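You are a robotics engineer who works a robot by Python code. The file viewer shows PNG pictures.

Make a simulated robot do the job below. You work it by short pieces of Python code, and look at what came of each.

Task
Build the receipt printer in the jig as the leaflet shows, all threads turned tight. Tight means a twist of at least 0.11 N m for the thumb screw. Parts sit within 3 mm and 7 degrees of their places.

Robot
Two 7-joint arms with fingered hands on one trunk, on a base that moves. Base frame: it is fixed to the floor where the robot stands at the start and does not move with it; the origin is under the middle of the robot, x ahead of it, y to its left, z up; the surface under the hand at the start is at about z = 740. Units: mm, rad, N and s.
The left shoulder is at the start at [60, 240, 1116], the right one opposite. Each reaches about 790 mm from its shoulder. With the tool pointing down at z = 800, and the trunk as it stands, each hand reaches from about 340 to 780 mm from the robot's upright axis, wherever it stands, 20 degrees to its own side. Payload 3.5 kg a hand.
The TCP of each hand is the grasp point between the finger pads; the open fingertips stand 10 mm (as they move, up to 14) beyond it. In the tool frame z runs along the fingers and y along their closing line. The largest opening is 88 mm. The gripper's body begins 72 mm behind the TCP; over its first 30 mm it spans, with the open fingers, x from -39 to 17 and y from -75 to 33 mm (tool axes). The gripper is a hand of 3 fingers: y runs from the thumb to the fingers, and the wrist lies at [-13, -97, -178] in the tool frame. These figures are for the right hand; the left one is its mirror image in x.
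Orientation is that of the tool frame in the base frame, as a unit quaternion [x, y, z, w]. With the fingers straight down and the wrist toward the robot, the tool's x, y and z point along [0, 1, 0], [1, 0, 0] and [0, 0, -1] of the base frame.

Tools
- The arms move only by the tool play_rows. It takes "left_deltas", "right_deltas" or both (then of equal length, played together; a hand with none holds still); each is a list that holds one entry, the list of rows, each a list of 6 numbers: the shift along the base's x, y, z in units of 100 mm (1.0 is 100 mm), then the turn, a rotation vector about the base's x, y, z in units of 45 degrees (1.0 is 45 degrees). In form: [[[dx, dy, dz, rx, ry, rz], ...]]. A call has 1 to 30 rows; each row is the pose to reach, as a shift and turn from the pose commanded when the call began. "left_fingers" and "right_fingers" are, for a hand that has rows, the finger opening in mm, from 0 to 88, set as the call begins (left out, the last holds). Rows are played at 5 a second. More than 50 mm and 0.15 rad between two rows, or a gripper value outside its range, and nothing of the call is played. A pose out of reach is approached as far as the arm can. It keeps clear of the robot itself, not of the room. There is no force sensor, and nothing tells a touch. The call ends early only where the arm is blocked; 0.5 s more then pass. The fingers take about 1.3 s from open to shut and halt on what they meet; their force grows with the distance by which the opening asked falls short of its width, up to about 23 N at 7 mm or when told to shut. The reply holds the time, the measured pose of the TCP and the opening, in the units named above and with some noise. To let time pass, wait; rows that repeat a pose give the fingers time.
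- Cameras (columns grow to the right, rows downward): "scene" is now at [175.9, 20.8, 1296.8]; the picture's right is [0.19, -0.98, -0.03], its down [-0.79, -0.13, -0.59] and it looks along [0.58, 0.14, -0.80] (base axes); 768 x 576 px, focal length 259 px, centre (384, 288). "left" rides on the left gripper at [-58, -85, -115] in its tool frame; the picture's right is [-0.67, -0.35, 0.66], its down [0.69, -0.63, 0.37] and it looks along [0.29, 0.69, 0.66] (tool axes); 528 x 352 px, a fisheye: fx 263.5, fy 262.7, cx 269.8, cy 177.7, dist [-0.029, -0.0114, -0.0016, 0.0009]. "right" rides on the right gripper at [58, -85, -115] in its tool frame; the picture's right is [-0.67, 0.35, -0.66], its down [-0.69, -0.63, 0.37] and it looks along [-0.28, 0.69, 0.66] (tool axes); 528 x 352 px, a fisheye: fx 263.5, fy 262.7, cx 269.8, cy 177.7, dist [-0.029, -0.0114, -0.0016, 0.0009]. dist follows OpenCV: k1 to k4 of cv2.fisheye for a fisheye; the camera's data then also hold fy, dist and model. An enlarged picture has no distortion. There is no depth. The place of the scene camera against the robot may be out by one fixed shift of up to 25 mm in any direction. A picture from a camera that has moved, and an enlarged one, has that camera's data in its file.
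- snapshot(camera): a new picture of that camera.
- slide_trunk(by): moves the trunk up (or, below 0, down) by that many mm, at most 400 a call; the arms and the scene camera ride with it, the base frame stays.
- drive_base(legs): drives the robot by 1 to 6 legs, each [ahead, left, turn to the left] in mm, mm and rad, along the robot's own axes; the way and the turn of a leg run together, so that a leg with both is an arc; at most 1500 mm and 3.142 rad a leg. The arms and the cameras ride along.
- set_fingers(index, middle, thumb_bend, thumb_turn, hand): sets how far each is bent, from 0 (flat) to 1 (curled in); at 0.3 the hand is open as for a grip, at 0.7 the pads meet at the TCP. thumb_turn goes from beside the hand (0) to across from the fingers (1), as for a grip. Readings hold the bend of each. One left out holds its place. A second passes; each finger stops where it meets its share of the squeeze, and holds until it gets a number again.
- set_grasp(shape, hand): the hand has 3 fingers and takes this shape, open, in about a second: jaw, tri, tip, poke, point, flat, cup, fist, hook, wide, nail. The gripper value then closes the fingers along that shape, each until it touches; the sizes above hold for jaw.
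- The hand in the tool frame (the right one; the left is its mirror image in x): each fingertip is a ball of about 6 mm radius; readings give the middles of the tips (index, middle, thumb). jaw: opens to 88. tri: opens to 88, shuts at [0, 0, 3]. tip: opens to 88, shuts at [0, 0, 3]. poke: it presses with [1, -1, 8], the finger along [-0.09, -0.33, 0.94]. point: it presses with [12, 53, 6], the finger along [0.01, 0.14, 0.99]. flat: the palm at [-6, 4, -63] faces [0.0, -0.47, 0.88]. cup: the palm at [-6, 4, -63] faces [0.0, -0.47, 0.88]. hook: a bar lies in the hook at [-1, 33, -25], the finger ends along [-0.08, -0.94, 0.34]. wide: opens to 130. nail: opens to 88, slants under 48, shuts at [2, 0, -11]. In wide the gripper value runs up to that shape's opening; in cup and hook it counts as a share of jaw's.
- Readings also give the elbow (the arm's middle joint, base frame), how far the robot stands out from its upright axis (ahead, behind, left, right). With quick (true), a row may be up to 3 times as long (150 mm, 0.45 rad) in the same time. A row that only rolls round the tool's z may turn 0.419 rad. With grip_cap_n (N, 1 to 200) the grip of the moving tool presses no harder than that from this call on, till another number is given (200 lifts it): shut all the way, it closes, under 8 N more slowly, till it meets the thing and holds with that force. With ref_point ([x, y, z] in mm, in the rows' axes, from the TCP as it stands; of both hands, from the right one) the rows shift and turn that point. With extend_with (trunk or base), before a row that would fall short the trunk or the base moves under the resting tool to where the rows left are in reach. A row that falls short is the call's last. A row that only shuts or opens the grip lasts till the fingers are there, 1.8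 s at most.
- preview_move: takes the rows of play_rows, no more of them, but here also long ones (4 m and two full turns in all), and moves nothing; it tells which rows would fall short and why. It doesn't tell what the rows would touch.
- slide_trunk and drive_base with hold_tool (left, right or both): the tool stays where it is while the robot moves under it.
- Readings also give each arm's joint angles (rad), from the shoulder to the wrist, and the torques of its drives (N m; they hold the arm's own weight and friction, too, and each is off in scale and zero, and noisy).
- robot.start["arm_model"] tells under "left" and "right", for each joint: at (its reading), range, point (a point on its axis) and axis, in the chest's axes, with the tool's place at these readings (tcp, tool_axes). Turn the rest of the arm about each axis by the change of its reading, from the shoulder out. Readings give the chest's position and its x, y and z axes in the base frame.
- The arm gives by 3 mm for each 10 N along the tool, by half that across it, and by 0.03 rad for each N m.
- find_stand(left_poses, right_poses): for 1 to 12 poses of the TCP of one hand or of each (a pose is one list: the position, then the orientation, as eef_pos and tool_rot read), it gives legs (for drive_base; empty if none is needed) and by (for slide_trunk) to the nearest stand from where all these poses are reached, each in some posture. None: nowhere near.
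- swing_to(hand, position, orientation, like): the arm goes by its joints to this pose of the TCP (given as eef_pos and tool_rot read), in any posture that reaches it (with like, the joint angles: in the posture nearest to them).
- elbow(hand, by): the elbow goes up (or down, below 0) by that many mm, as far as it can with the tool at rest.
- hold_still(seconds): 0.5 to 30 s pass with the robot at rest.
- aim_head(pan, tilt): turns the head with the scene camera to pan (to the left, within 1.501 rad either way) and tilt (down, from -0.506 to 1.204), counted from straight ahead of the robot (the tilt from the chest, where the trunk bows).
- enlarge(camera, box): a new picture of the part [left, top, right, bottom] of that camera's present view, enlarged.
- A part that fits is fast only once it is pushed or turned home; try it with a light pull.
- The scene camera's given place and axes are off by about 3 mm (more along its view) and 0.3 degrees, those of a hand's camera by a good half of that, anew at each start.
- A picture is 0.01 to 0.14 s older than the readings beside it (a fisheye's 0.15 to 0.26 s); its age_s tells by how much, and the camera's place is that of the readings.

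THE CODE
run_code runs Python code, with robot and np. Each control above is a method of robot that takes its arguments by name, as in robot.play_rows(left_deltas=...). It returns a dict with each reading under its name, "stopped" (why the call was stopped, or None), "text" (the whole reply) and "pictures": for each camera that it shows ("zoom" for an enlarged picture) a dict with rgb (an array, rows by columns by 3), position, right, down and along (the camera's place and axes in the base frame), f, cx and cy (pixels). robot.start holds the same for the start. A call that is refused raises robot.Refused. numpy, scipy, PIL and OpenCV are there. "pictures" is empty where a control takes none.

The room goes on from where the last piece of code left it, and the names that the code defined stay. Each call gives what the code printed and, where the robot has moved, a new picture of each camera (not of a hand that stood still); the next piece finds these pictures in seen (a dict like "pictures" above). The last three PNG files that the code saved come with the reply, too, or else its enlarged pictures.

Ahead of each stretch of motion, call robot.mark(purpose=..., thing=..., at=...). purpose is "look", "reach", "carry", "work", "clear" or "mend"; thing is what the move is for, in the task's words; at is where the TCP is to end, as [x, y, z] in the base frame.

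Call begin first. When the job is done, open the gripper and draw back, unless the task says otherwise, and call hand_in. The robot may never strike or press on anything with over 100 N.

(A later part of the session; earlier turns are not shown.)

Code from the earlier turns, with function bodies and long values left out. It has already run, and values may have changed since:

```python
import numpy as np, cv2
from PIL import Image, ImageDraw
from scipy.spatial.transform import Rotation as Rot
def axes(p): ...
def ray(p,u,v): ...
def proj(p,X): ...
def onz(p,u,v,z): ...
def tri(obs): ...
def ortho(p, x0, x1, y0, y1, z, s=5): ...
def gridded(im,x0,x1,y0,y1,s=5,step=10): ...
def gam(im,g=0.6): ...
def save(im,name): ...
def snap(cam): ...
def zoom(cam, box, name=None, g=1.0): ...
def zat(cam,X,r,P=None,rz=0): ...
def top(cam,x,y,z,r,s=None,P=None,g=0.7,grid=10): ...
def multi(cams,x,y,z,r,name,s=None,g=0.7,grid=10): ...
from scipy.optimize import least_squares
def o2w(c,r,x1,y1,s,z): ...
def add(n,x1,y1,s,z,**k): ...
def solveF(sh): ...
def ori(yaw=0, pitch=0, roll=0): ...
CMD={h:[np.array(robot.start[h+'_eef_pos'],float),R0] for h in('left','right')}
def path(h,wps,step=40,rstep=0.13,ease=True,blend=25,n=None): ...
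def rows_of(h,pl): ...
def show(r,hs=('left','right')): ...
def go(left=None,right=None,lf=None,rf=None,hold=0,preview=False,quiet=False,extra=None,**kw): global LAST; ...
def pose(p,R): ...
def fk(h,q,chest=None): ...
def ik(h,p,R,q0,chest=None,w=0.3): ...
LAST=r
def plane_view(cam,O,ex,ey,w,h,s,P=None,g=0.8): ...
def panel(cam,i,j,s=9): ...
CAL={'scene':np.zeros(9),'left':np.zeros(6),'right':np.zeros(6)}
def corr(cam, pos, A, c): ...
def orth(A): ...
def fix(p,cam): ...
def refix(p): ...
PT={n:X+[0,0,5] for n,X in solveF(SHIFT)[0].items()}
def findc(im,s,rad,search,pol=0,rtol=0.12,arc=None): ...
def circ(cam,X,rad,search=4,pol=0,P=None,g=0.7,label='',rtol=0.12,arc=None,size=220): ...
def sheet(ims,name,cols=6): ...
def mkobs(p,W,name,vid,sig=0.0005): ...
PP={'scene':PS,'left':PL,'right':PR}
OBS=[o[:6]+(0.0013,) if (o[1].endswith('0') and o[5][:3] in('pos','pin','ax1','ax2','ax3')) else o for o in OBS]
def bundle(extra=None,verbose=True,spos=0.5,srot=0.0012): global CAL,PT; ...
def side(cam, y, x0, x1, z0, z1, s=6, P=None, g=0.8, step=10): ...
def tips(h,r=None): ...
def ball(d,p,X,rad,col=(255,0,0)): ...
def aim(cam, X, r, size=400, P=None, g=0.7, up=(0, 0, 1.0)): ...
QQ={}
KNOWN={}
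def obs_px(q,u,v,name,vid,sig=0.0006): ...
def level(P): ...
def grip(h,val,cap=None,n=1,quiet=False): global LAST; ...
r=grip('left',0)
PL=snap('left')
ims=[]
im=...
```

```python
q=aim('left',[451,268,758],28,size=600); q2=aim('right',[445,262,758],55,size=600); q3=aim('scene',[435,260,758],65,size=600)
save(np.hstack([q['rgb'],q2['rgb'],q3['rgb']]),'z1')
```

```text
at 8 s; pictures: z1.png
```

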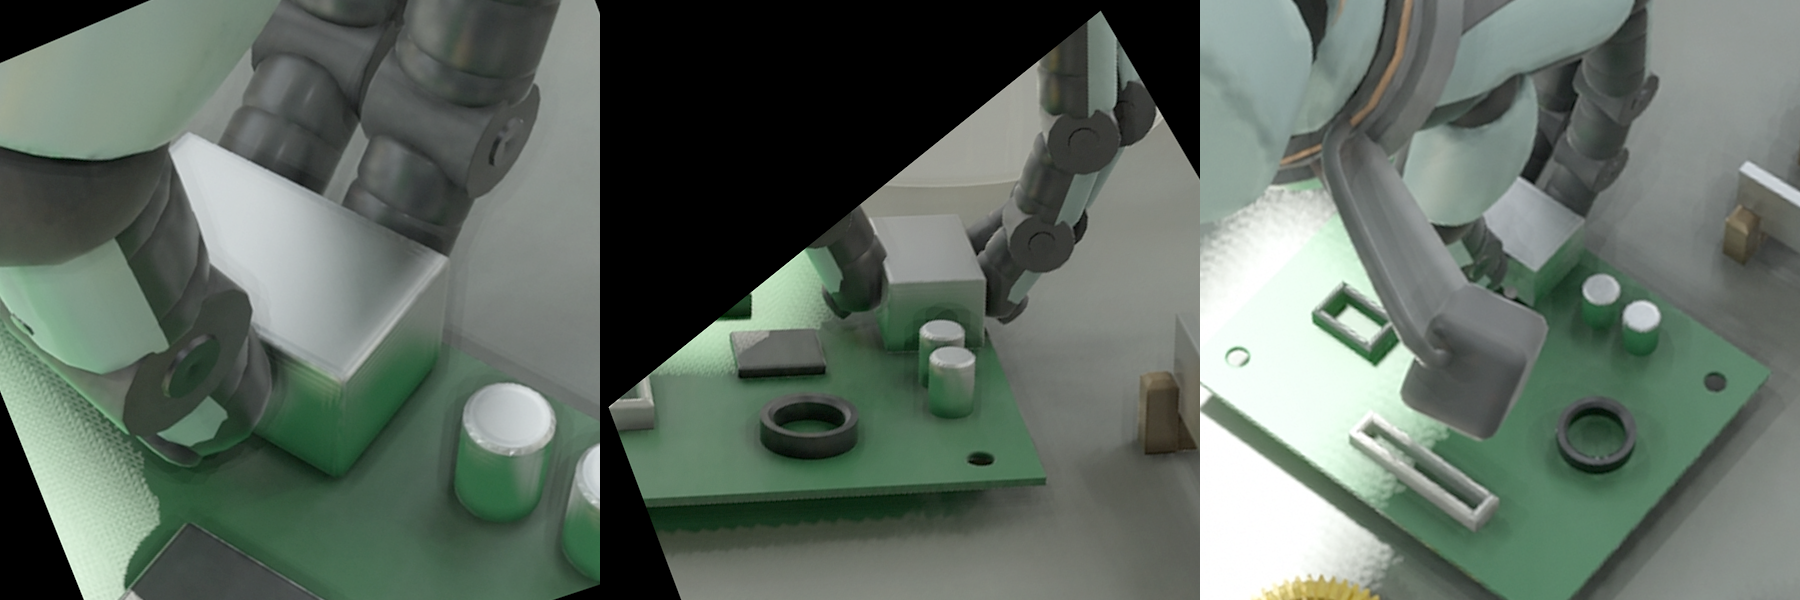

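```python
CMD['left'][0]=np.array(LAST['left_eef_pos'],float)
robot.mark(purpose='carry',thing='circuit board',at=[465.6,11.8,765])
c=CMD['left'][0]
go(left=[(c+[0,0,12],),([455,255,850],),([465.6,60,855],),([465.6,11.8,848],),([465.6,11.8,812],)],step=35,blend=15)
PL=snap('left');PR=snap('right');PS=snap('scene')
q=aim('left',[433,0,795],62,size=700); q2=aim('right',[433,0,785],75,size=700)
save(np.hstack([q['rgb'],q2['rgb']]),'z1')
```

```text
left t 10.7 pos [464.5  12.3 812.3] err [-1.1  0.5  0.3] rot err [-0.08  0.08  0.  ] open 11.7 tips [[-5.9, 11.0, 3.2], [8.3, 12.1, 2.7], [-0.6, -13.2, 2.7]]
at 11 s; pictures: scene, left, z1.png
```

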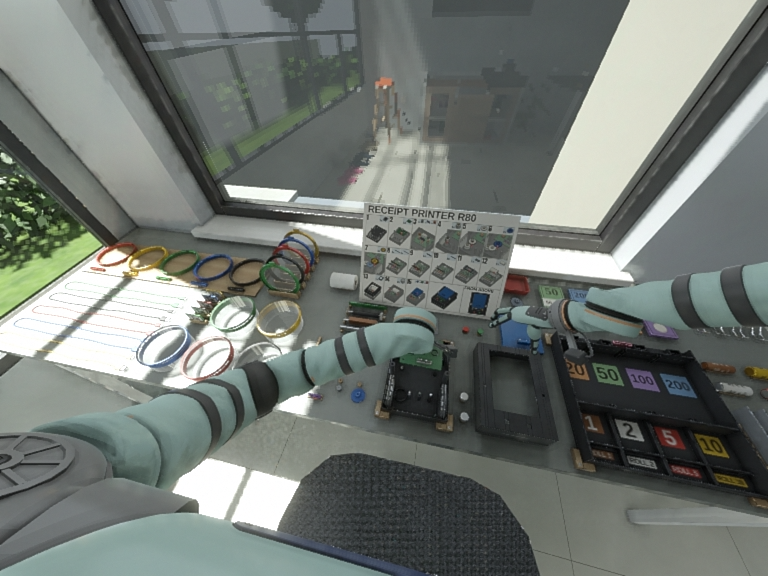

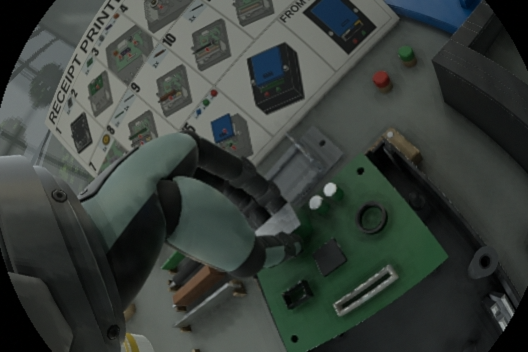

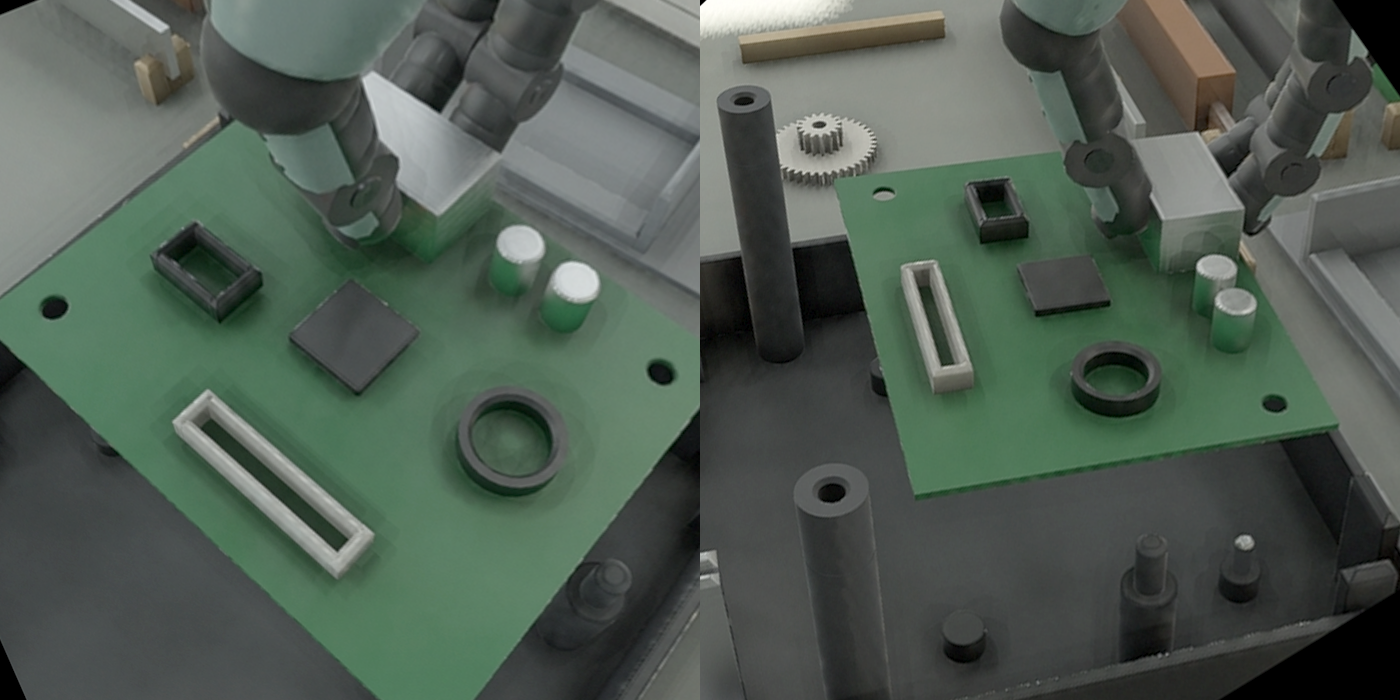

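```python
def meas(items,name='z1',cols=6,g=0.7):
    # items: (label, X, radius, polarity, cams, search)
    P={}; ims=[]; out={}; raw={}
    for it in items:
        lab,X,rad,pol,cams=it[:5]; srch=it[5] if len(it)>5 else 4; kw=it[6] if len(it)>6 else {}
        L=[]
        for c in cams:
            if c not in P: P[c]=snap(c)
            W,rr,p,im=circ(c,X,rad,srch,pol,P[c],label=lab,g=g,**kw); ims.append(im); L.append((p,W,rr)); raw[lab,c]=(p,W)
        s=' '.join('%s(%.2f %.2f r%.2f)'%(c[0],W[0],W[1],rr) for c,(p,W,rr) in zip(cams,L))
        if len(L)>1:
            Xt,e=tri([(p,*proj(p,W)) for p,W,_ in L]); out[lab]=Xt; print(lab,'tri',Xt.round(2),e,'| at z %.1f'%X[2],s)
        else: out[lab]=L[0][1]; print(lab,'at z %.1f'%X[2],s)
    sheet(ims,name,cols); return out,raw
T=np.array(LAST['left_eef_pos']); d=T-np.array([452.4,268.5,761.6])+[-1.4,1.4,0]
o,raw=meas([('h1',PT['pcbh1']+d,2.6,1,['left','right']),('h2',PT['pcbh2']+d,2.6,0,['left','right','scene']),('cap2',PT['cap2']+d,4,-1,['left','right']),
 ('ring',np.array([423.5,225.2,754.6])+d,8.7,0,['left','right','scene']),
 ('postR',PT['postR'],6,0,['left','right','scene']),('postL',PT['postL'],6,0,['right']),('bossR',PT['bossR'],4.5,0,['right','left']),('pinR',PT['pinR'],1.3,-1,['right'],2)])
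```

```text
h1 tri [464.3  -43.94 798.95] [1.58, 1.58] | at z 801.3 l(460.89 -44.23 r2.34) r(464.85 -45.24 r2.37)
h2 tri [404.27  40.38 803.43] [1.65, 1.6, 0.11] | at z 801.3 l(403.03 41.94 r2.54) r(406.30 43.61 r2.57) s(405.35 40.36 r2.48)
cap2 tri [462.88 -24.57 809.42] [1.56, 1.56] | at z 811.1 l(459.83 -25.29 r3.92) r(463.72 -25.25 r4.05)
ring tri [435.51 -33.01 805.18] [1.45, 1.99, 0.78] | at z 805.3 l(433.93 -32.70 r8.49) r(437.58 -32.18 r8.69) s(434.76 -33.48 r7.71)
postR tri [378.49 -62.48 819.24] [2.16, 1.09, 1.27] | at z 819.9 l(376.62 -61.33 r5.95) r(379.30 -64.05 r5.97) s(379.44 -63.04 r6.00)
postL at z 819.9 r(379.29 61.46 r5.96)
bossR tri [401.45 -44.6  754.38] [1.47, 1.47] | at z 752.7 r(403.17 -43.15 r4.14) l(400.18 -44.54 r3.91)
pinR at z 761.3 r(463.30 -42.50 r1.34)
at 11 s; pictures: z1.png
```

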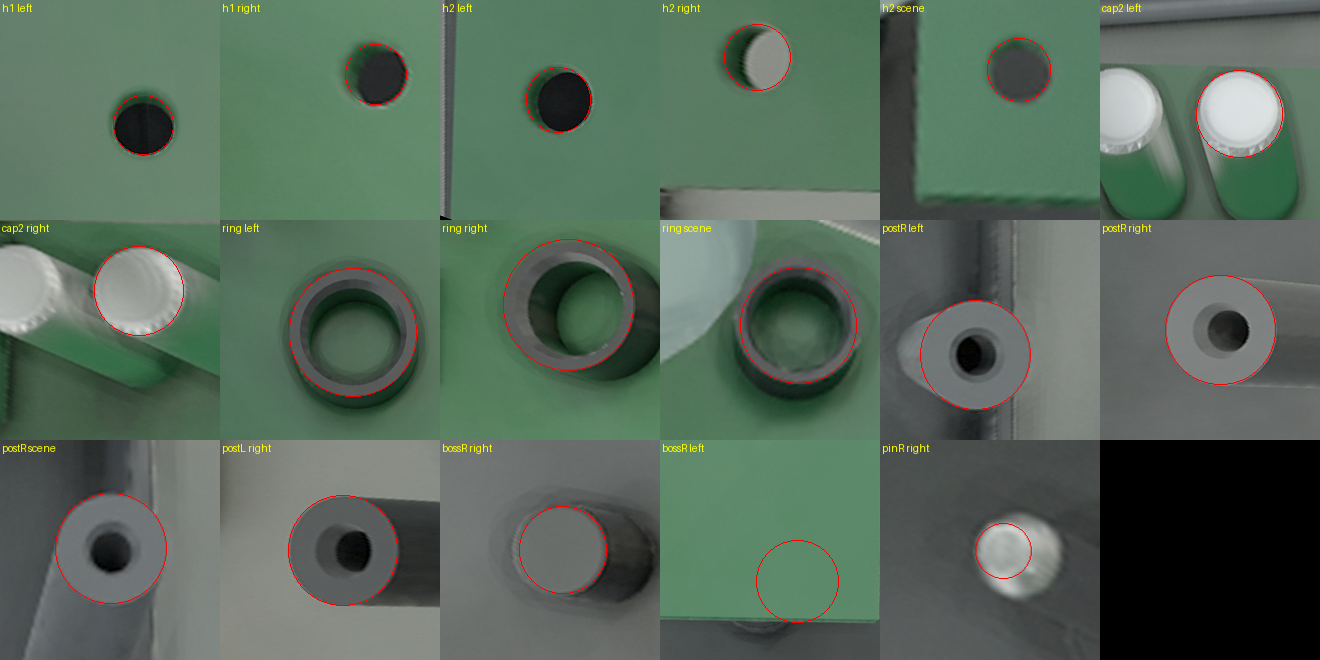

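```python
PS,PL,PR=snap('scene'),snap('left'),snap('right')
ims=[top('scene',545,-70,750,110,s=3.2,g=0.7)[0],top('right',545,-70,750,110,s=3.2,g=0.7)[0]]
save(np.hstack(ims),'z1')
ims=[top('scene',340,-15,760,110,s=3.2,g=0.6)[0],top('right',340,-15,760,110,s=3.2,g=0.6)[0]]
save(np.hstack(ims),'z2')
```

```text
at 11 s; pictures: z1.png, z2.png
```

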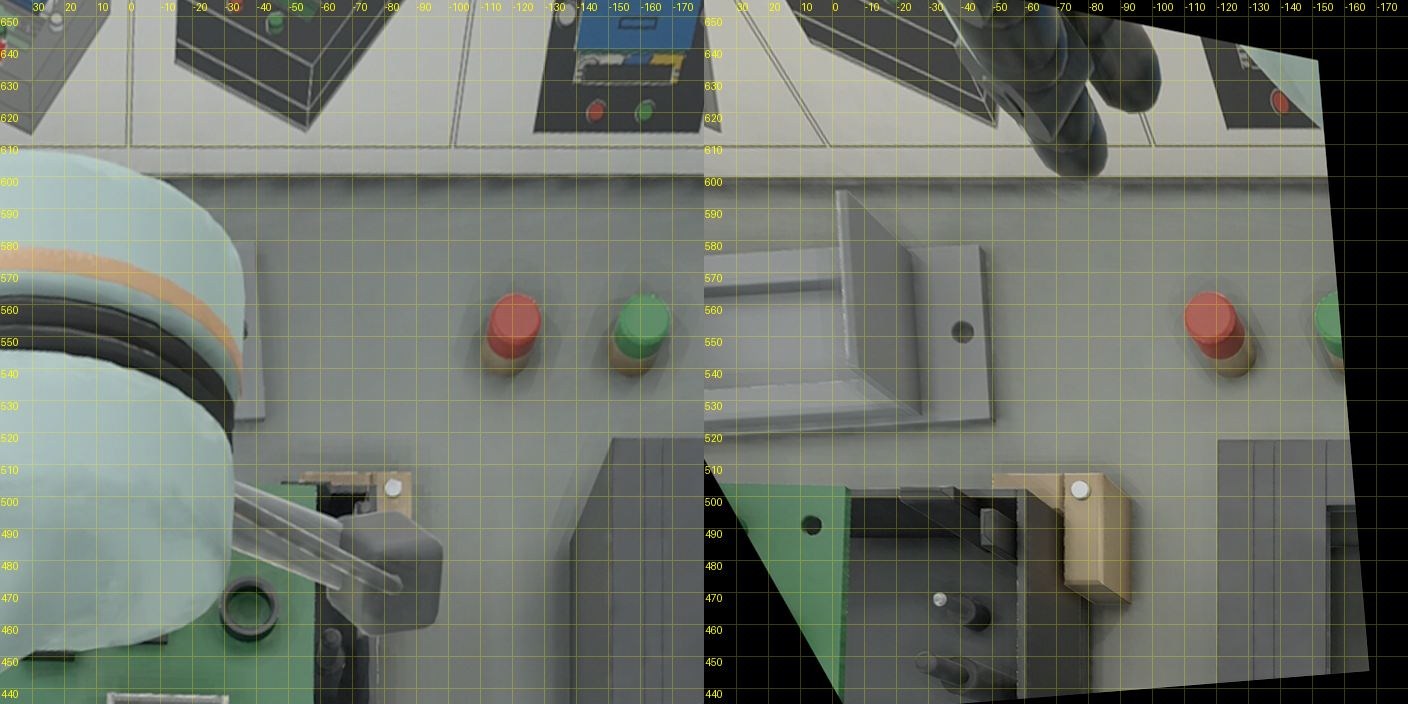

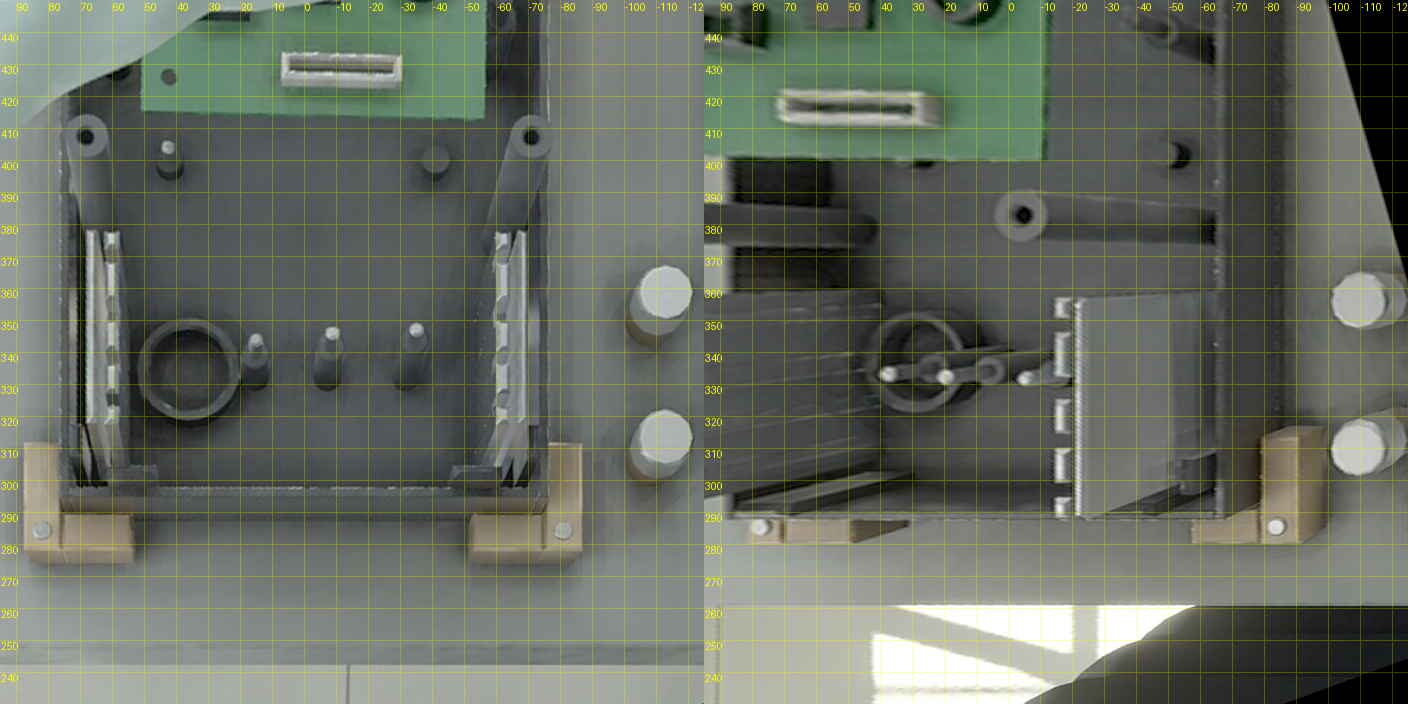

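```python
new=[('nailBR',np.array([500,-80.5,755.]),2.5,-1,['scene','right','left']),('nailFR',np.array([285.5,-81,756.]),2.5,-1,['scene','right']),('nailFL',np.array([285.5,81,756.]),2.5,-1,['scene','right']),
 ('red',np.array([548,-117,763.]),7.4,0,['scene','right','left']),('green',np.array([548,-156,763.]),7.4,0,['scene','right','left']),('crR',np.array([555,-35,744.5]),3.2,1,['right','left']),
 ('screwA',np.array([355,-110,768.]),7.7,-1,['scene','right']),('screwB',np.array([310,-110,768.]),7.7,-1,['scene','right']),
 ('cpR',np.array([435,-58.5,773.]),5.5,0,['right','left']),('white',PT['white'],2.2,1,['right']),('bossR',PT['bossR'],4.5,0,['scene','right'],2.5),('ax1',PT['ax1'],1.7,-1,['scene','right']),('ax3',PT['ax3'],1.7,-1,['scene','right']),('blue',PT['blue'],2.2,1,['scene']),('postL',PT['postL'],6,0,['scene'])]
o2,raw2=meas(new,cols=7)
```

```text
nailBR tri [498.28 -81.36 755.13] [1.21, 0.91, 1.96] | at z 755.0 s(499.55 -82.12 r2.51) r(499.36 -80.72 r2.53) l(496.06 -80.72 r2.51)
nailFR tri [284.57 -81.75 757.25] [0.3, 0.3] | at z 756.0 s(285.15 -81.77 r2.59) r(283.90 -81.14 r2.30)
nailFL tri [284.61  81.81 757.15] [0.32, 0.32] | at z 756.0 s(285.22 82.08 r2.62) r(283.95 83.11 r2.47)
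red tri [ 550.51 -119.66  756.94] [0.48, 0.3, 0.56] | at z 763.0 s(546.67 -118.78 r6.47) r(546.09 -122.38 r7.72) l(543.71 -116.78 r6.27)
green tri [ 550.66 -158.84  756.44] [1.1, 0.61, 0.85] | at z 763.0 s(546.07 -158.12 r7.55) r(546.12 -160.47 r7.33) l(543.49 -153.66 r8.40)
crR tri [557.84 -33.18 739.01] [1.28, 1.28] | at z 744.5 r(555.25 -36.67 r3.44) l(550.96 -33.89 r3.40)
screwA tri [ 356.53 -112.37  764.9 ] [0.22, 0.22] | at z 768.0 s(355.53 -111.63 r7.86) r(356.53 -114.18 r7.87)
screwB tri [ 311.26 -111.97  765.7 ] [0.4, 0.4] | at z 768.0 s(310.86 -111.27 r8.17) r(311.55 -113.49 r7.44)
cpR tri [436.61 -57.52 771.5 ] [0.61, 0.61] | at z 773.0 r(436.78 -58.53 r5.48) l(435.42 -57.46 r5.18)
white at z 751.9 r(403.81 157.80 r2.20)
bossR tri [403.44 -42.15 752.03] [0.11, 0.11] | at z 752.7 s(403.24 -42.06 r4.22) r(403.24 -42.78 r4.47)
ax1 tri [336.31  15.01 778.88] [0.15, 0.15] | at z 779.8 s(336.10 15.07 r1.79) r(336.34 13.77 r2.00)
ax3 tri [336.38 -33.19 787.53] [0.21, 0.21] | at z 788.3 s(336.31 -33.05 r1.94) r(336.33 -34.07 r1.98)
blue at z 752.4 s(318.53 137.89 r2.23)
postL at z 819.9 s(379.57 62.97 r5.98)
at 11 s; pictures: z1.png
```

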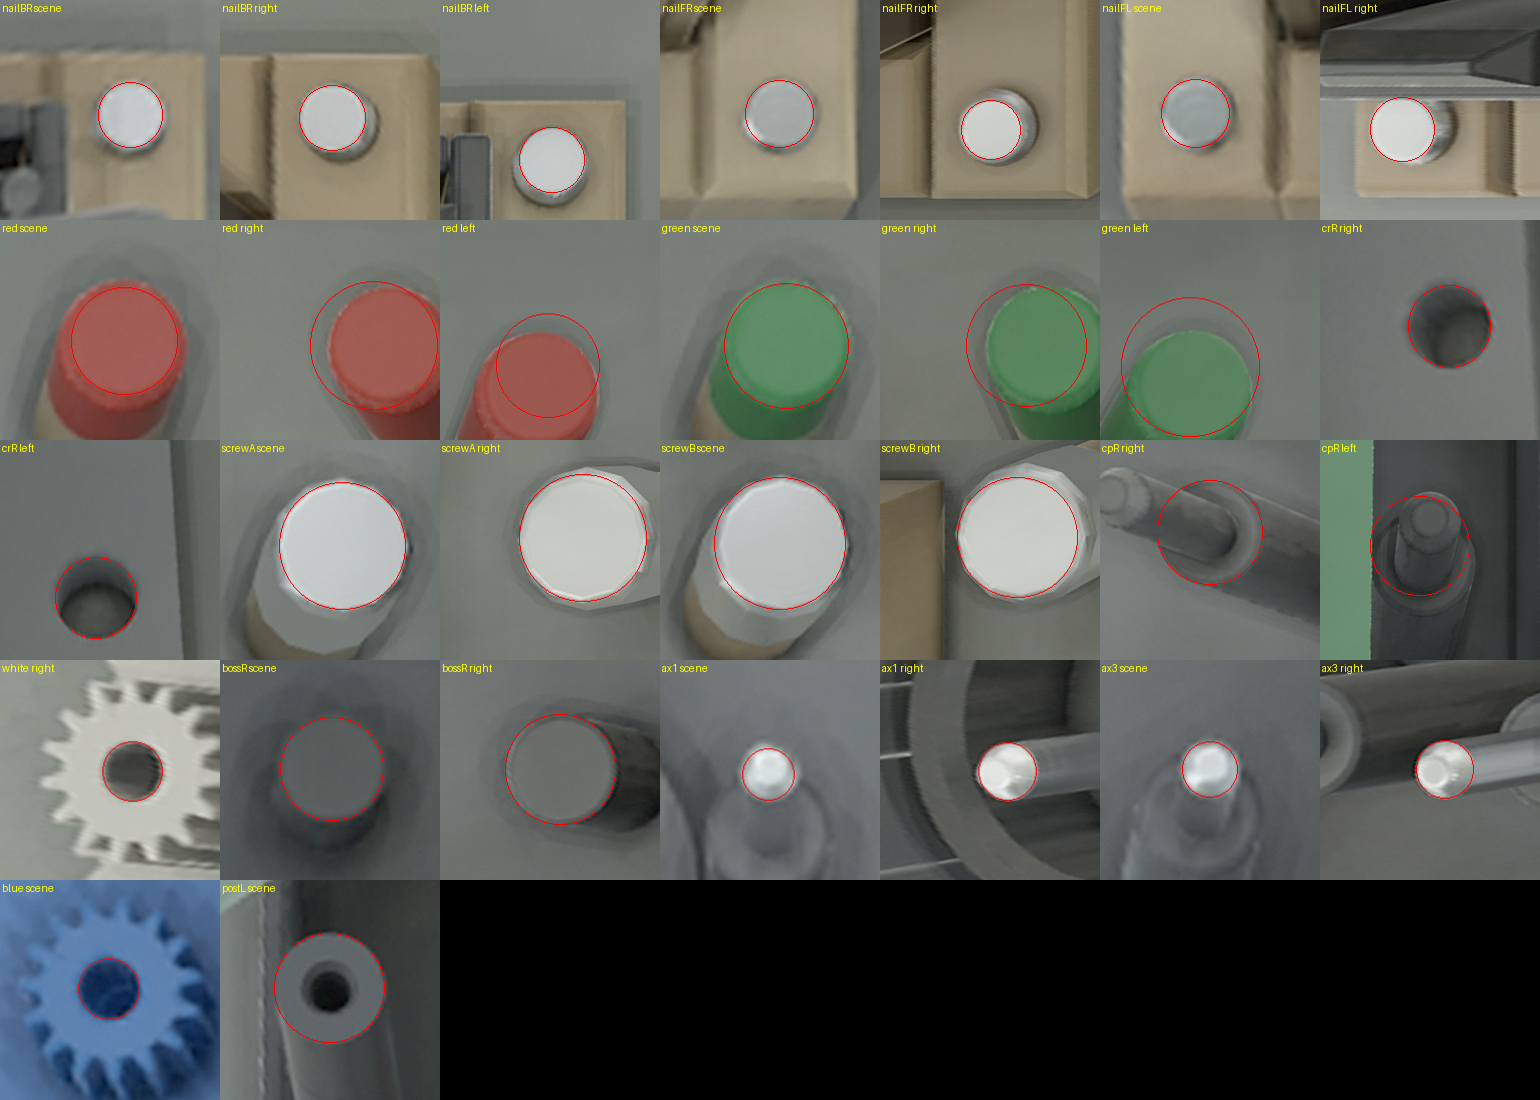

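```python
for (lab,c),(p,W) in raw2.items():
    if lab in('red','green','cpR'): continue
    if lab not in PT: PT[lab]=o2[lab].copy()
    OBS.append(mkobs(p,W,lab,c+'2',0.0012 if lab[:2] in('ax','sc') else 0.0005))
for (lab,c),(p,W) in raw.items():
    if (lab,c) in(('ring','scene'),('bossR','left'),('bossR','right'),('pinR','right')): continue
    n=lab if lab.startswith('post') else 'held_'+lab
    if n not in PT: PT[n]=o[lab].copy()
    OBS.append(mkobs(p,W,n,c+'2',0.0006))
def lev2(P): return level(P)+[(P['nailFL'][2]-P['nailFR'][2])/.2,(P['nailBR'][2]-P['nailFR'][2])/.2,(np.linalg.norm(P['postL']-P['postR'])-126)/.2,(np.linalg.norm(P['held_h1']-P['held_h2'])-103.23)/.2]
bundle(lev2,spos=1.3,srot=0.002)
```

```text
scene [ -0.0644   0.3757  -0.7494   0.0023  -0.0079   0.0011 -18.6053  -0.9211  -0.9215] +- [2.967  2.9511 4.7849 0.0027 0.0029 0.0019 4.1802 3.6278 4.4117]
left [ 0.2079 -1.0569 -2.6928 -0.0026  0.0013 -0.0009] +- [0.9117 0.9886 1.2295 0.0022 0.0023 0.002 ]
right [ 0.0139  0.1405 -4.2484 -0.0004  0.0003  0.0016] +- [0.8519 0.8435 1.3675 0.0018 0.0018 0.0016]
scene0 res [0.12 0.23 0.08 0.12 0.25 0.08 0.08 0.2  0.09 0.15 0.26 0.13 0.06 0.09 0.03 0.07 0.13] view err [ 0.01 -0.07 -0.17] [ 0.3 -0.5 -0.2]
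left0 res [0.04 0.08 0.02 0.13 0.07 0.02 0.12] view err [ 0.09  0.13 -0.5 ] [0.  0.5 0.3]
right0 res [0.01 0.16 0.15 0.04 0.14 0.27 0.21 0.26 0.17 0.04 0.19 0.09 0.1  0.15 0.13] view err [ 0.34  0.18 -1.33] [-1.5  0.9 -0.2]
scene1 res [0.09 0.12 0.07 0.04 0.16 0.05 0.05 0.12 0.07 0.29 0.28 0.1  0.1  0.33 0.34] view err [-0.04  0.09 -0.04] [ 0.  -0.3  0.3]
left1 res [0.   0.02 0.03 0.01 0.03 0.04 0.03] view err [ 0.74  1.14 -0.17] [-0.6  0.  -1. ]
right1 res [0.04 0.05 0.02 0.06 0.09 0.12 0.08 0.06 0.18 0.07 0.68 0.35] view err [-0.24  0.31  0.32] [ 0.8 -0.8  0.2]
scene2 res [0.09 0.06 0.1  0.03 0.15 0.14 0.19 0.08 0.11 0.27 1.58 0.21] view err [0.02 0.05 0.16] [ 0.1 -0.2  0. ]
right2 res [0.11 0.01 0.06 0.   0.   0.02 0.08 0.07 0.06 0.06 0.11 0.12 0.06 0.14 0.1  0.12] view err [-0.09 -0.42  0.14] [0.4 0.  0.6]
left2 res [0.05 0.   0.02 0.01 0.01 0.03 0.02] view err [-0.71 -2.26  0.14] [-0.5  0.   0.3]
ax1 [336.6   14.98 779.77] [0.8 0.7 0.8]
ax2 [336.6   -8.02 785.79] [0.8 0.7 0.9]
ax3 [336.51 -33.02 788.28] [0.8 0.7 0.9]
blue [318.62 137.77 752.54] [0.7 0.6 1.1]
bossL [463.29  42.17 753.04] [0.7 0.6 0.7]
bossR [403.39 -41.88 752.97] [0.8 0.6 0.7]
buzz [324.47 187.09 755.59] [0.7 0.6 1.1]
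cap1 [449.72 243.25 760.44] [0.7 0.5 0.9]
cap2 [449.71 232.26 760.37] [0.7 0.5 0.9]
crR [555.94 -34.78 743.76] [0.9 0.7 0.9]
held_cap2 [462.71 -26.55 813.1 ] [0.8 0.6 0.8]
held_h1 [464.19 -45.42 802.6 ] [0.8 0.6 0.8]
held_h2 [405.71  39.91 804.56] [0.7 0.6 0.8]
held_ring [436.6  -34.02 807.89] [0.8 0.6 0.8]
nailBR [497.84 -81.56 758.14] [0.8 0.6 0.8]
nailFL [284.9   81.67 758.07] [0.8 0.7 0.8]
nailFR [284.99 -81.42 758.1 ] [0.9 0.7 0.8]
pcbc [381.55 204.92 750.61] [0.7 0.6 1. ]
pcbh1 [451.55 213.22 750.59] [0.7 0.5 0.8]
pcbh2 [391.65 297.54 750.62] [0.7 0.6 0.9]
pinL [403.45  42.07 761.36] [0.8 0.7 0.9]
pinR [463.56 -41.87 761.36] [0.9 0.7 1. ]
postL [379.56  63.   819.76] [0.7 0.6 0.7]
postR [379.57 -62.91 819.75] [0.8 0.6 0.7]
screwA [ 356.65 -111.98  766.01] [0.9 0.9 1.3]
screwB [ 311.52 -111.61  766.6 ] [0.9 0.8 1.3]
tip1_left0 [475.11 265.64 790.17] [0.5 0.5 0.5]
tip1_left1 [474.85 279.54 790.43] [0.5 0.5 0.5]
tip1_right0 [ 490.93 -152.7   870.4 ] [0.5 0.5 0.5]
tip1_right1 [ 502.77 -160.35  869.33] [0.5 0.5 0.5]
white [404.04 159.46 752.01] [0.7 0.6 0.7]
at 11 s; pictures: none, as the robot has not moved
```

```python
LAST=robot.hold_still(seconds=0.5); show(LAST)
T=np.array(LAST['left_eef_pos'])
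o,raw=meas([('h1',np.array([464,-45,801.]),2.6,1,['left','right']),('h2',np.array([405,40,802.]),2.6,0,['left','right','scene']),('cap2',np.array([462.5,-26,811.]),4,-1,['left','right']),
 ('ring',np.array([436,-34,805.3]),8.7,0,['left','right']),
 ('postR',PT['postR'],6,0,['left','right','scene']),('postL',PT['postL'],6,0,['right','scene']),('bossR',PT['bossR'],4.5,0,['right','scene'],2.5),('nailBR',PT['nailBR'],2.5,-1,['left','right','scene']),('crR',PT['crR'],3.3,1,['left','right']),('nailFL',PT['nailFL'],2.5,-1,['right','scene']),('nailFR',PT['nailFR'],2.5,-1,['right','scene'])],cols=7)
```

```text
left t 11.2 pos [464.7  12.4 812.5] err [-0.9  0.6  0.5] rot err [-0.08  0.08  0.  ] open 11.7 tips [[-5.9, 11.0, 3.2], [8.3, 12.1, 2.7], [-0.6, -13.2, 2.7]]
right t 11.2 pos [ 467.9 -196.6  871.7] err [ 0.6 -0.8 -0.5] rot err [ 0.14  0.07 -0.02] open 87.4 tips [[4.7, 48.3, 2.0], [-8.6, 49.6, 2.6], [-0.1, -49.9, 1.4]]
h1 tri [464.17 -44.34 798.98] [0.24, 0.24] | at z 801.0 l(463.15 -44.37 r2.38) r(462.90 -46.51 r2.36)
h2 tri [405.02  40.73 801.55] [1.43, 1.13, 0.73] | at z 802.0 l(404.57 42.05 r2.55) r(404.76 38.09 r2.24) s(405.39 40.22 r2.47)
cap2 tri [462.8  -25.03 809.29] [0.32, 0.32] | at z 811.0 l(462.00 -25.27 r3.96) r(461.58 -27.26 r3.98)
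ring tri [437.27 -32.24 800.3 ] [0.75, 0.75] | at z 805.3 l(435.83 -32.76 r8.55) r(434.72 -37.96 r9.11)
postR tri [379.45 -63.09 819.46] [0.64, 0.32, 0.37] | at z 819.8 l(378.89 -62.75 r6.12) r(379.69 -63.65 r5.95) s(379.68 -63.23 r5.98)
postL tri [379.81  62.82 819.24] [0.16, 0.16] | at z 819.8 r(379.63 61.76 r5.97) s(379.74 62.82 r6.01)
bossR tri [403.59 -42.24 752.6 ] [0.1, 0.1] | at z 753.0 r(403.63 -42.48 r4.48) s(403.33 -42.23 r4.18)
nailBR tri [498.34 -81.64 757.44] [0.25, 0.15, 0.18] | at z 758.1 l(498.06 -81.33 r2.51) r(497.78 -82.17 r2.50) s(497.89 -81.71 r2.50)
crR tri [557.21 -34.19 742.48] [0.3, 0.3] | at z 743.8 l(556.41 -34.21 r3.48) r(555.87 -35.44 r3.44)
nailFL tri [284.99  81.69 757.24] [0.07, 0.07] | at z 758.1 r(285.24 80.51 r2.44) s(284.84 81.64 r2.62)
nailFR tri [285.06 -81.71 757.5 ] [0.08, 0.08] | at z 758.1 r(285.33 -82.05 r2.28) s(284.83 -81.66 r2.59)
at 11 s; pictures: scene, z1.png
```

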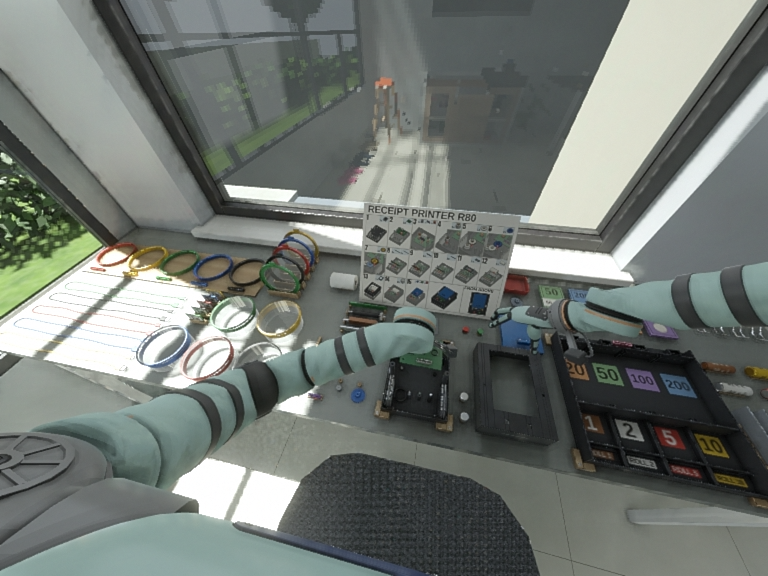

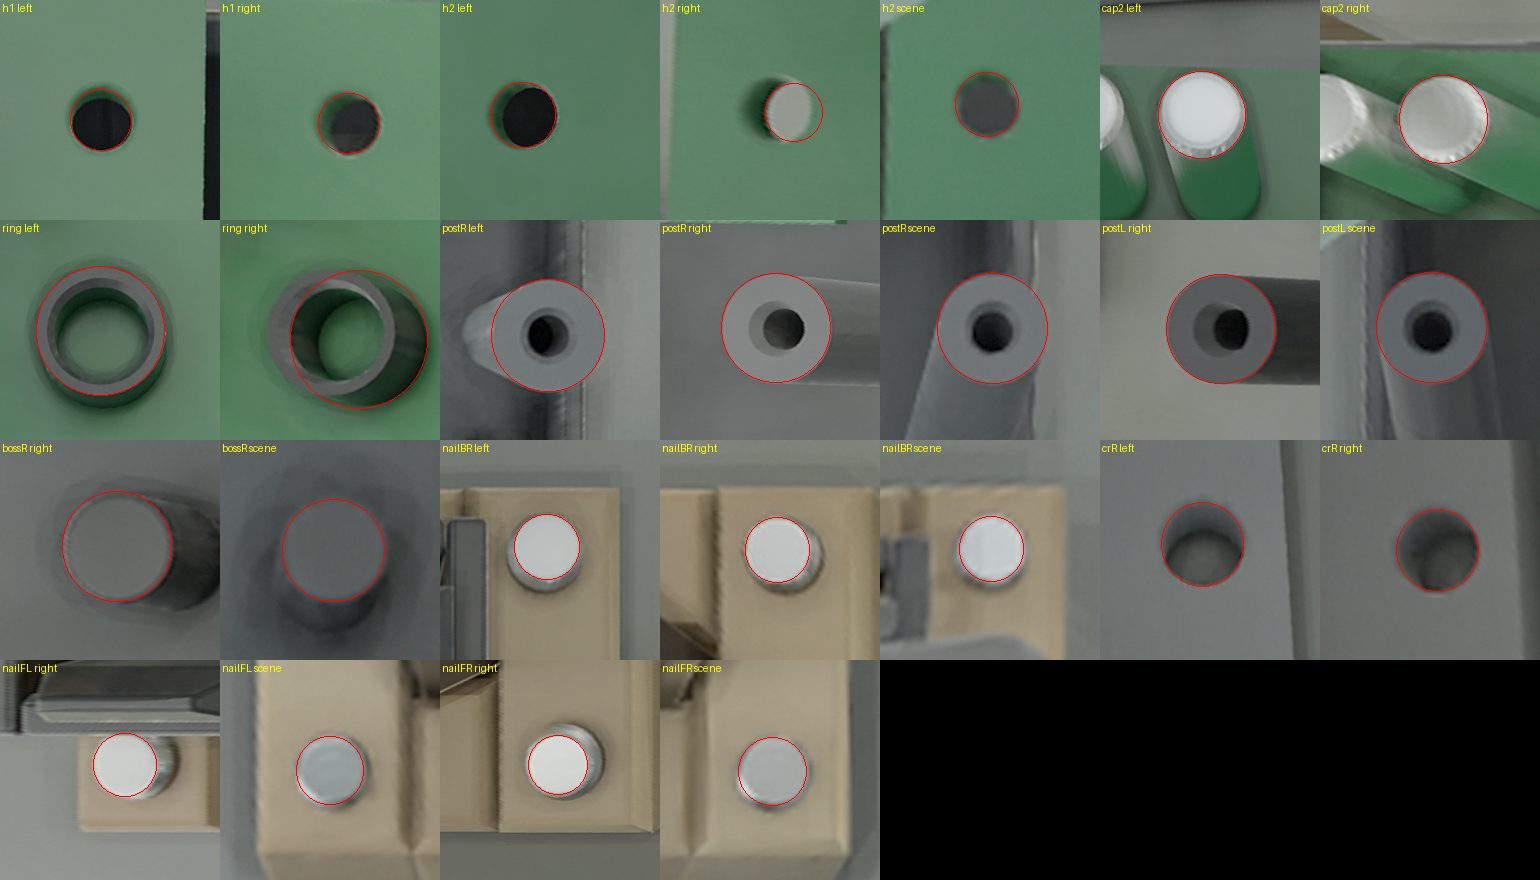

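```python
OBS=[o_ for o_ in OBS if not o_[5].startswith('held_') and not (o_[0]=='right' and o_[5].startswith('tip1_left'))]
OBS=[(o_[0],o_[0]+'own')+o_[2:] if o_[5].startswith('tip1') else o_ for o_ in OBS]
for n in KNOWN: KNOWN[n]=(KNOWN[n][0],0.4)
for (lab,c),(p,W) in raw.items():
    if (lab,c) in(('ring','right'),('ring','left'),('h2','right')): continue
    n='held_'+lab if lab in('h1','h2','cap2') else lab
    OBS.append(mkobs(p,W,n,c+'3',0.0006))
VP={'left1':(2,.003),'right1':(2,.003),'left2':(2,.003),'right2':(1,.002),'leftown':(.01,1e-5),'rightown':(.01,1e-5)}
import inspect
def bundle(extra=None,verbose=True):
    names=sorted({o[5] for o in OBS}); views=sorted({o[1] for o in OBS})
    ni={n:i for i,n in enumerate(names)}; vi={v:i for i,v in enumerate(views)}
    x0=np.r_[CAL['scene'],CAL['left'],CAL['right'],np.zeros(6*len(views)),np.concatenate([PT[n] for n in names])]
    sl={'scene':slice(0,9),'left':slice(9,15),'right':slice(15,21)}; o1=21; o2=21+6*len(views)
    pri=np.r_[[3,3,5,.005,.005,.005,20,20,20],[1.8,1.8,2.8,.003,.003,.003]*2,np.concatenate([np.repeat(VP.get(v,(.4,.001)),3) for v in views])]
    vw={}
    for o in OBS: vw.setdefault(o[1],[]).append(o)
    pre={v:(os[0][0],os[0][2],os[0][3],np.array([o[4] for o in os]),np.array([ni[o[5]] for o in os]),np.array([o[6] for o in os])) for v,os in vw.items()}
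    def f(x,det=False):
        res=[];P=x[o2:].reshape(-1,3);D={}
        for v,(cam,pos,A,d,idx,sg) in pre.items():
            c=x[sl[cam]].copy(); c[:6]+=x[o1+6*vi[v]:o1+6*vi[v]+6]
            p2,A2=corr(cam,pos,A,c); q=(P[idx]-p2)@A2.T; L=np.linalg.norm(q,axis=1); e=q/L[:,None]-d
            res.append((e/sg[:,None]).ravel()); D[v]=np.linalg.norm(e,axis=1)*L
        if det: return D
        res.append(x[:o2]/pri)
        if extra: res.append(np.array(extra({n:P[ni[n]] for n in names})))
        return np.concatenate(res)
    r=least_squares(f,x0,x_scale=np.r_[pri,np.ones(3*len(names))],loss='soft_l1',f_scale=2); x=r.x
    for c in sl: CAL[c]=x[sl[c]].copy()
    for n in names: PT[n]=x[o2+3*ni[n]:o2+3*ni[n]+3].copy()
    if verbose:
        for c in sl: print(c,x[sl[c]].round(4))
        for v,e in f(x,True).items(): print(v,'max res',e.max().round(2),'view err',x[o1+6*vi[v]:o1+6*vi[v]+3].round(2),(x[o1+6*vi[v]+3:o1+6*vi[v]+6]*1000).round(1))
        print('; '.join('%s %s'%(n,PT[n].round(2)) for n in names))
bundle(lev2)
save(side('right',-52,385,485,770,830,s=10,g=0.7,step=5),'z1')
```

```text
scene [ -0.1448   0.3615  -1.6226   0.0034  -0.0061   0.0018 -18.7093   0.9557  -2.9729]
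left [ 0.9147  0.6387 -0.6013 -0.0006  0.0017 -0.0012]
right [-0.5461 -0.1885 -4.2017 -0.0032  0.0009  0.0025]
scene0 max res 0.25 view err [ 0.03 -0.07 -0.01] [ 0.3 -0.1 -0.1]
left0 max res 0.15 view err [-0.01  0.04 -0.16] [0.  0.3 0.2]
right0 max res 0.39 view err [-0.16  0.04 -0.23] [-0.5  0.   0. ]
scene1 max res 0.37 view err [-0.01  0.02  0.01] [-0.1 -0.1  0.2]
left1 max res 0.03 view err [ 0.27  0.63 -0.34] [-0.2 -0.2 -1.2]
right1 max res 0.09 view err [-0.68  0.1   1.  ] [ 0.9 -0.6 -0. ]
leftown max res 0.13 view err [-0.  0. -0.] [-0. -0.  0.]
rightown max res 0.33 view err [0. 0. 0.] [-0.  0. -0.]
scene2 max res 0.36 view err [-0.01  0.03 -0.02] [-0.  -0.1 -0.1]
right2 max res 0.09 view err [-0.04 -0.42  0.43] [ 0.3 -0.2  0.2]
left2 max res 0.02 view err [-0.81 -2.55 -0.72] [ 0.2 -1.3 -0.6]
left3 max res 0.04 view err [ 0.33 -0.66  0.26] [ 0.5  0.3 -0.2]
right3 max res 0.1 view err [-0.03 -0.32  0.04] [ 0.4 -0.   0.2]
scene3 max res 0.34 view err [-0.    0.03  0.02] [-0.  -0.   0.1]
ax1 [336.84  15.91 778.24]; ax2 [336.82  -7.13 784.3 ]; ax3 [336.64 -32.14 786.79]; blue [319.06 138.85 750.76]; bossL [463.76  42.84 751.42]; bossR [403.66 -41.16 751.35]; buzz [325.23 188.19 753.52]; cap1 [450.5  244.16 758.69]; cap2 [450.49 233.17 758.61]; crR [557.08 -34.12 741.64]; held_cap2 [462.49 -24.99 808.9 ]; held_h1 [463.96 -44.01 798.43]; held_h2 [405.06  40.86 801.58]; nailBR [498.44 -81.03 756.31]; nailFL [285.09  82.86 756.36]; nailFR [284.73 -80.48 756.37]; pcbc [382.28 205.95 748.88]; pcbh1 [452.33 214.12 748.83]; pcbh2 [392.49 298.43 748.85]; pinL [403.85  42.85 759.78]; pinR [463.85 -41.25 759.78]; postL [379.94  63.88 818.31]; postR [379.65 -62.09 818.34]; screwA [ 356.61 -111.25  764.24]; screwB [ 311.3  -110.82  764.94]; tip1_left0 [474.97 265.62 790.39]; tip1_left1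 [474.84 279.41 790.49]; tip1_right0 [ 490.97 -152.87  870.32]; tip1_right1 [ 502.77 -160.35  869.34]; white [404.74 160.41 750.23]
at 11 s; pictures: z1.png
```

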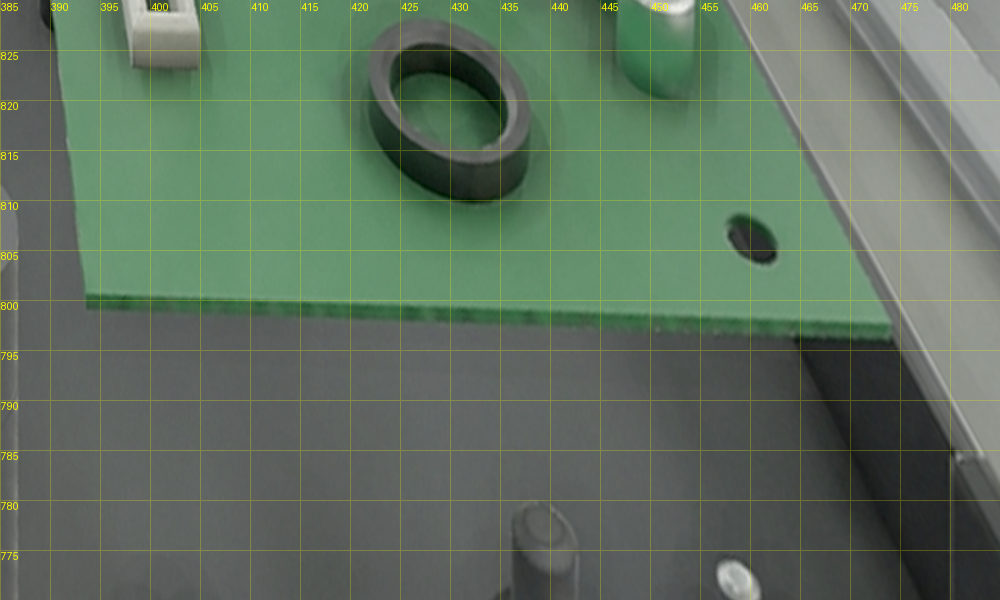

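```python
def held_to(h,cn,ct,rv=(0,0,0)):
    R=Rot.from_rotvec(np.radians(rv)); T=np.array(LAST[h+'_eef_pos'],float)
    Tn=np.array(ct,float)+R.apply(T-np.array(cn,float))
    return CMD[h][0]+Tn-T, R*CMD[h][1]
cn=(PT['held_h1']+PT['held_h2'])/2; ct=(PT['pinL']+PT['pinR'])/2; ct[2]=764
p,R=held_to('left',cn,ct,(-1.2,-1.3,0.75)); print(p)
robot.mark(purpose='carry',thing='circuit board',at=[float(x) for x in p])
go(left=[(p+[0,0,22],R),(p,R)],step=14,hold=2,blend=4)
o,raw=meas([('h1',np.r_[PT['pinR'][:2],764],2.6,1,['left','right'],2),('h2',np.r_[PT['pinL'][:2],764],2.6,0,['left','right','scene'],2),('cap2',np.array([462,-22.2,774.]),4,-1,['left','right'],2),
 ('postR',PT['postR'],6,0,['left','right','scene'],2),('postL',PT['postL'],6,0,['right'],2),('nailBR',PT['nailBR'],2.5,-1,['left','right'],2)],cols=7)
```

```text
[464.47008269  14.83045269 776.37662197]
left t 12.8 pos [464.1  14.1 776.5] err [-0.4 -0.7  0.1] rot err [ 0.23 -0.16 -0.1 ] open 11.7 tips [[-5.9, 11.0, 3.2], [8.5, 11.6, 2.6], [-0.6, -13.2, 2.7]]
h1 tri [464.42 -41.27 761.65] [0.17, 0.17] | at z 764.0 l(462.60 -41.36 r2.27) r(463.61 -43.14 r2.43)
h2 tri [404.22  42.   763.04] [0.16, 0.12, 0.09] | at z 764.0 l(404.00 41.55 r2.54) r(404.14 40.70 r2.23) s(403.72 41.89 r2.29)
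cap2 tri [462.57 -22.19 772.28] [0.19, 0.19] | at z 774.0 l(461.53 -22.43 r3.48) r(461.64 -24.03 r3.97)
postR tri [380.1  -61.8  817.31] [0.54, 0.33, 0.51] | at z 818.3 l(380.27 -61.04 r5.93) r(379.70 -62.83 r6.00) s(379.78 -62.16 r5.99)
postL at z 818.3 r(379.99 63.06 r5.99)
nailBR tri [499.58 -80.44 754.3 ] [0.06, 0.06] | at z 756.3 l(497.82 -79.88 r2.46) r(498.39 -81.80 r2.51)
at 13 s; pictures: scene, left, z1.png
```

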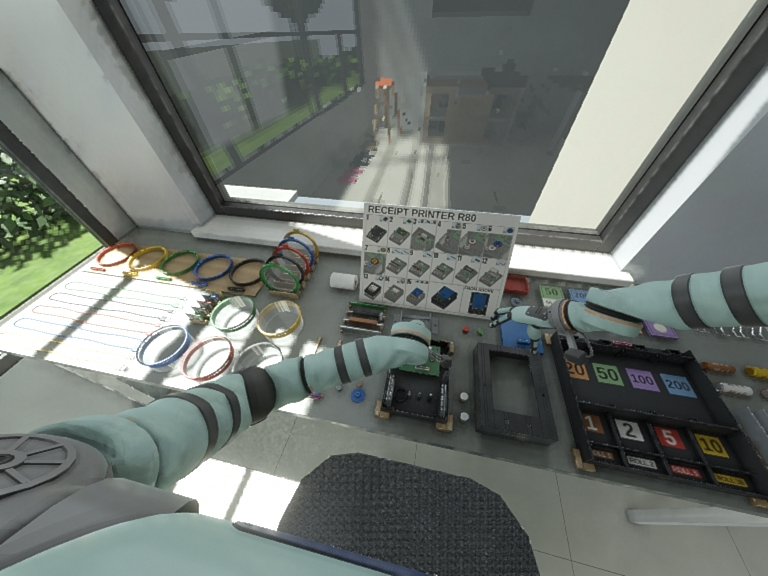

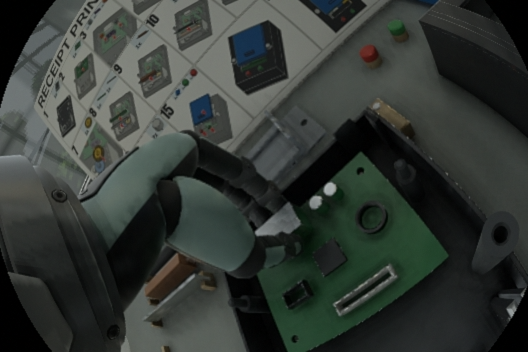

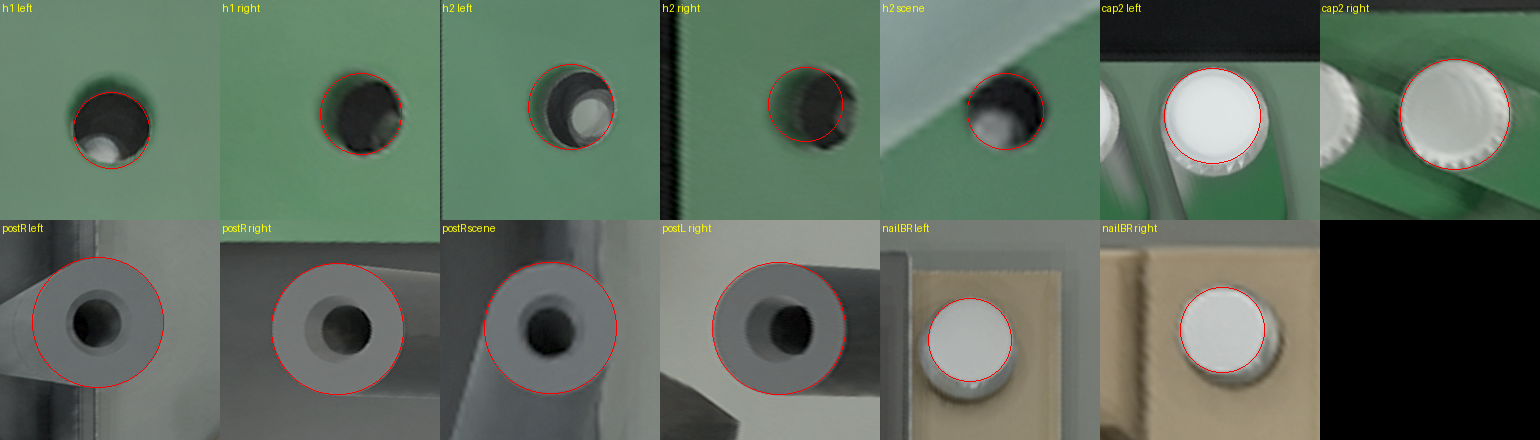

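```python
c=CMD['left'][0].copy()
robot.mark(purpose='work',thing='circuit board',at=[464.3,15.5,765])
print(LAST['left_joint torques'])
r=go(left=[(c+[0,0.8,-1],),(c+[0,0.8,-10.5],)],step=3,blend=0,ease=False,hold=1); print(r['left_joint torques'])
r=go(left=[(c+[0,0.8,-13.5],)],step=3,ease=False,hold=1); print(r['left_joint torques'])
o,raw=meas([('h1',np.r_[PT['pinR'][:2],753],2.6,0,['left','right'],2),('h2',np.r_[PT['pinL'][:2],753],2.6,0,['left','right','scene'],2),('cap2',np.array([462,-22.2,763.]),4,-1,['left','right'],2)],cols=7)
q=aim('left',[433,0,755],62,size=700); q2=aim('right',[440,0,760],65,size=700)
save(np.hstack([q['rgb'],q2['rgb']]),'z2')
```

```text
[10.02, -0.28, 3.49, 4.31, -0.36, -0.07, 0.09]
left t 13.9 pos [464.2  16.  772.3] err [-0.3  0.4  6.4] rot err [ 0.07 -0.48 -0.26] open 11.7 tips [[-4.2, 11.7, 2.8], [9.6, 10.8, 3.4], [-2.0, -13.0, 2.2]]
[4.72, -0.07, 0.9, 0.81, 0.83, -0.02, 0.05]
left t 14.4 pos [464.3  15.8 772. ] err [-0.2  0.2  9.1] rot err [ 0.15 -0.73 -0.25] open 11.7 tips [[-4.2, 11.7, 2.8], [9.6, 10.8, 3.4], [-2.0, -13.0, 2.2]]
[2.89, -0.07, 0.15, -0.33, 1.37, 0.13, 0.02]
h1 tri [464.56 -39.71 752.37] [0.05, 0.05] | at z 753.0 l(464.07 -39.74 r2.62) r(464.36 -40.18 r2.27)
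h2 tri [402.67  41.94 754.51] [1.46, 1.03, 0.52] | at z 753.0 l(404.12 41.96 r2.58) r(402.13 44.69 r2.94) s(402.91 42.32 r2.28)
cap2 tri [463.66 -20.31 762.23] [0.77, 0.77] | at z 763.0 l(464.00 -20.13 r4.31) r(462.57 -21.71 r3.77)
at 14 s; pictures: scene, left, z1.png, z2.png
```

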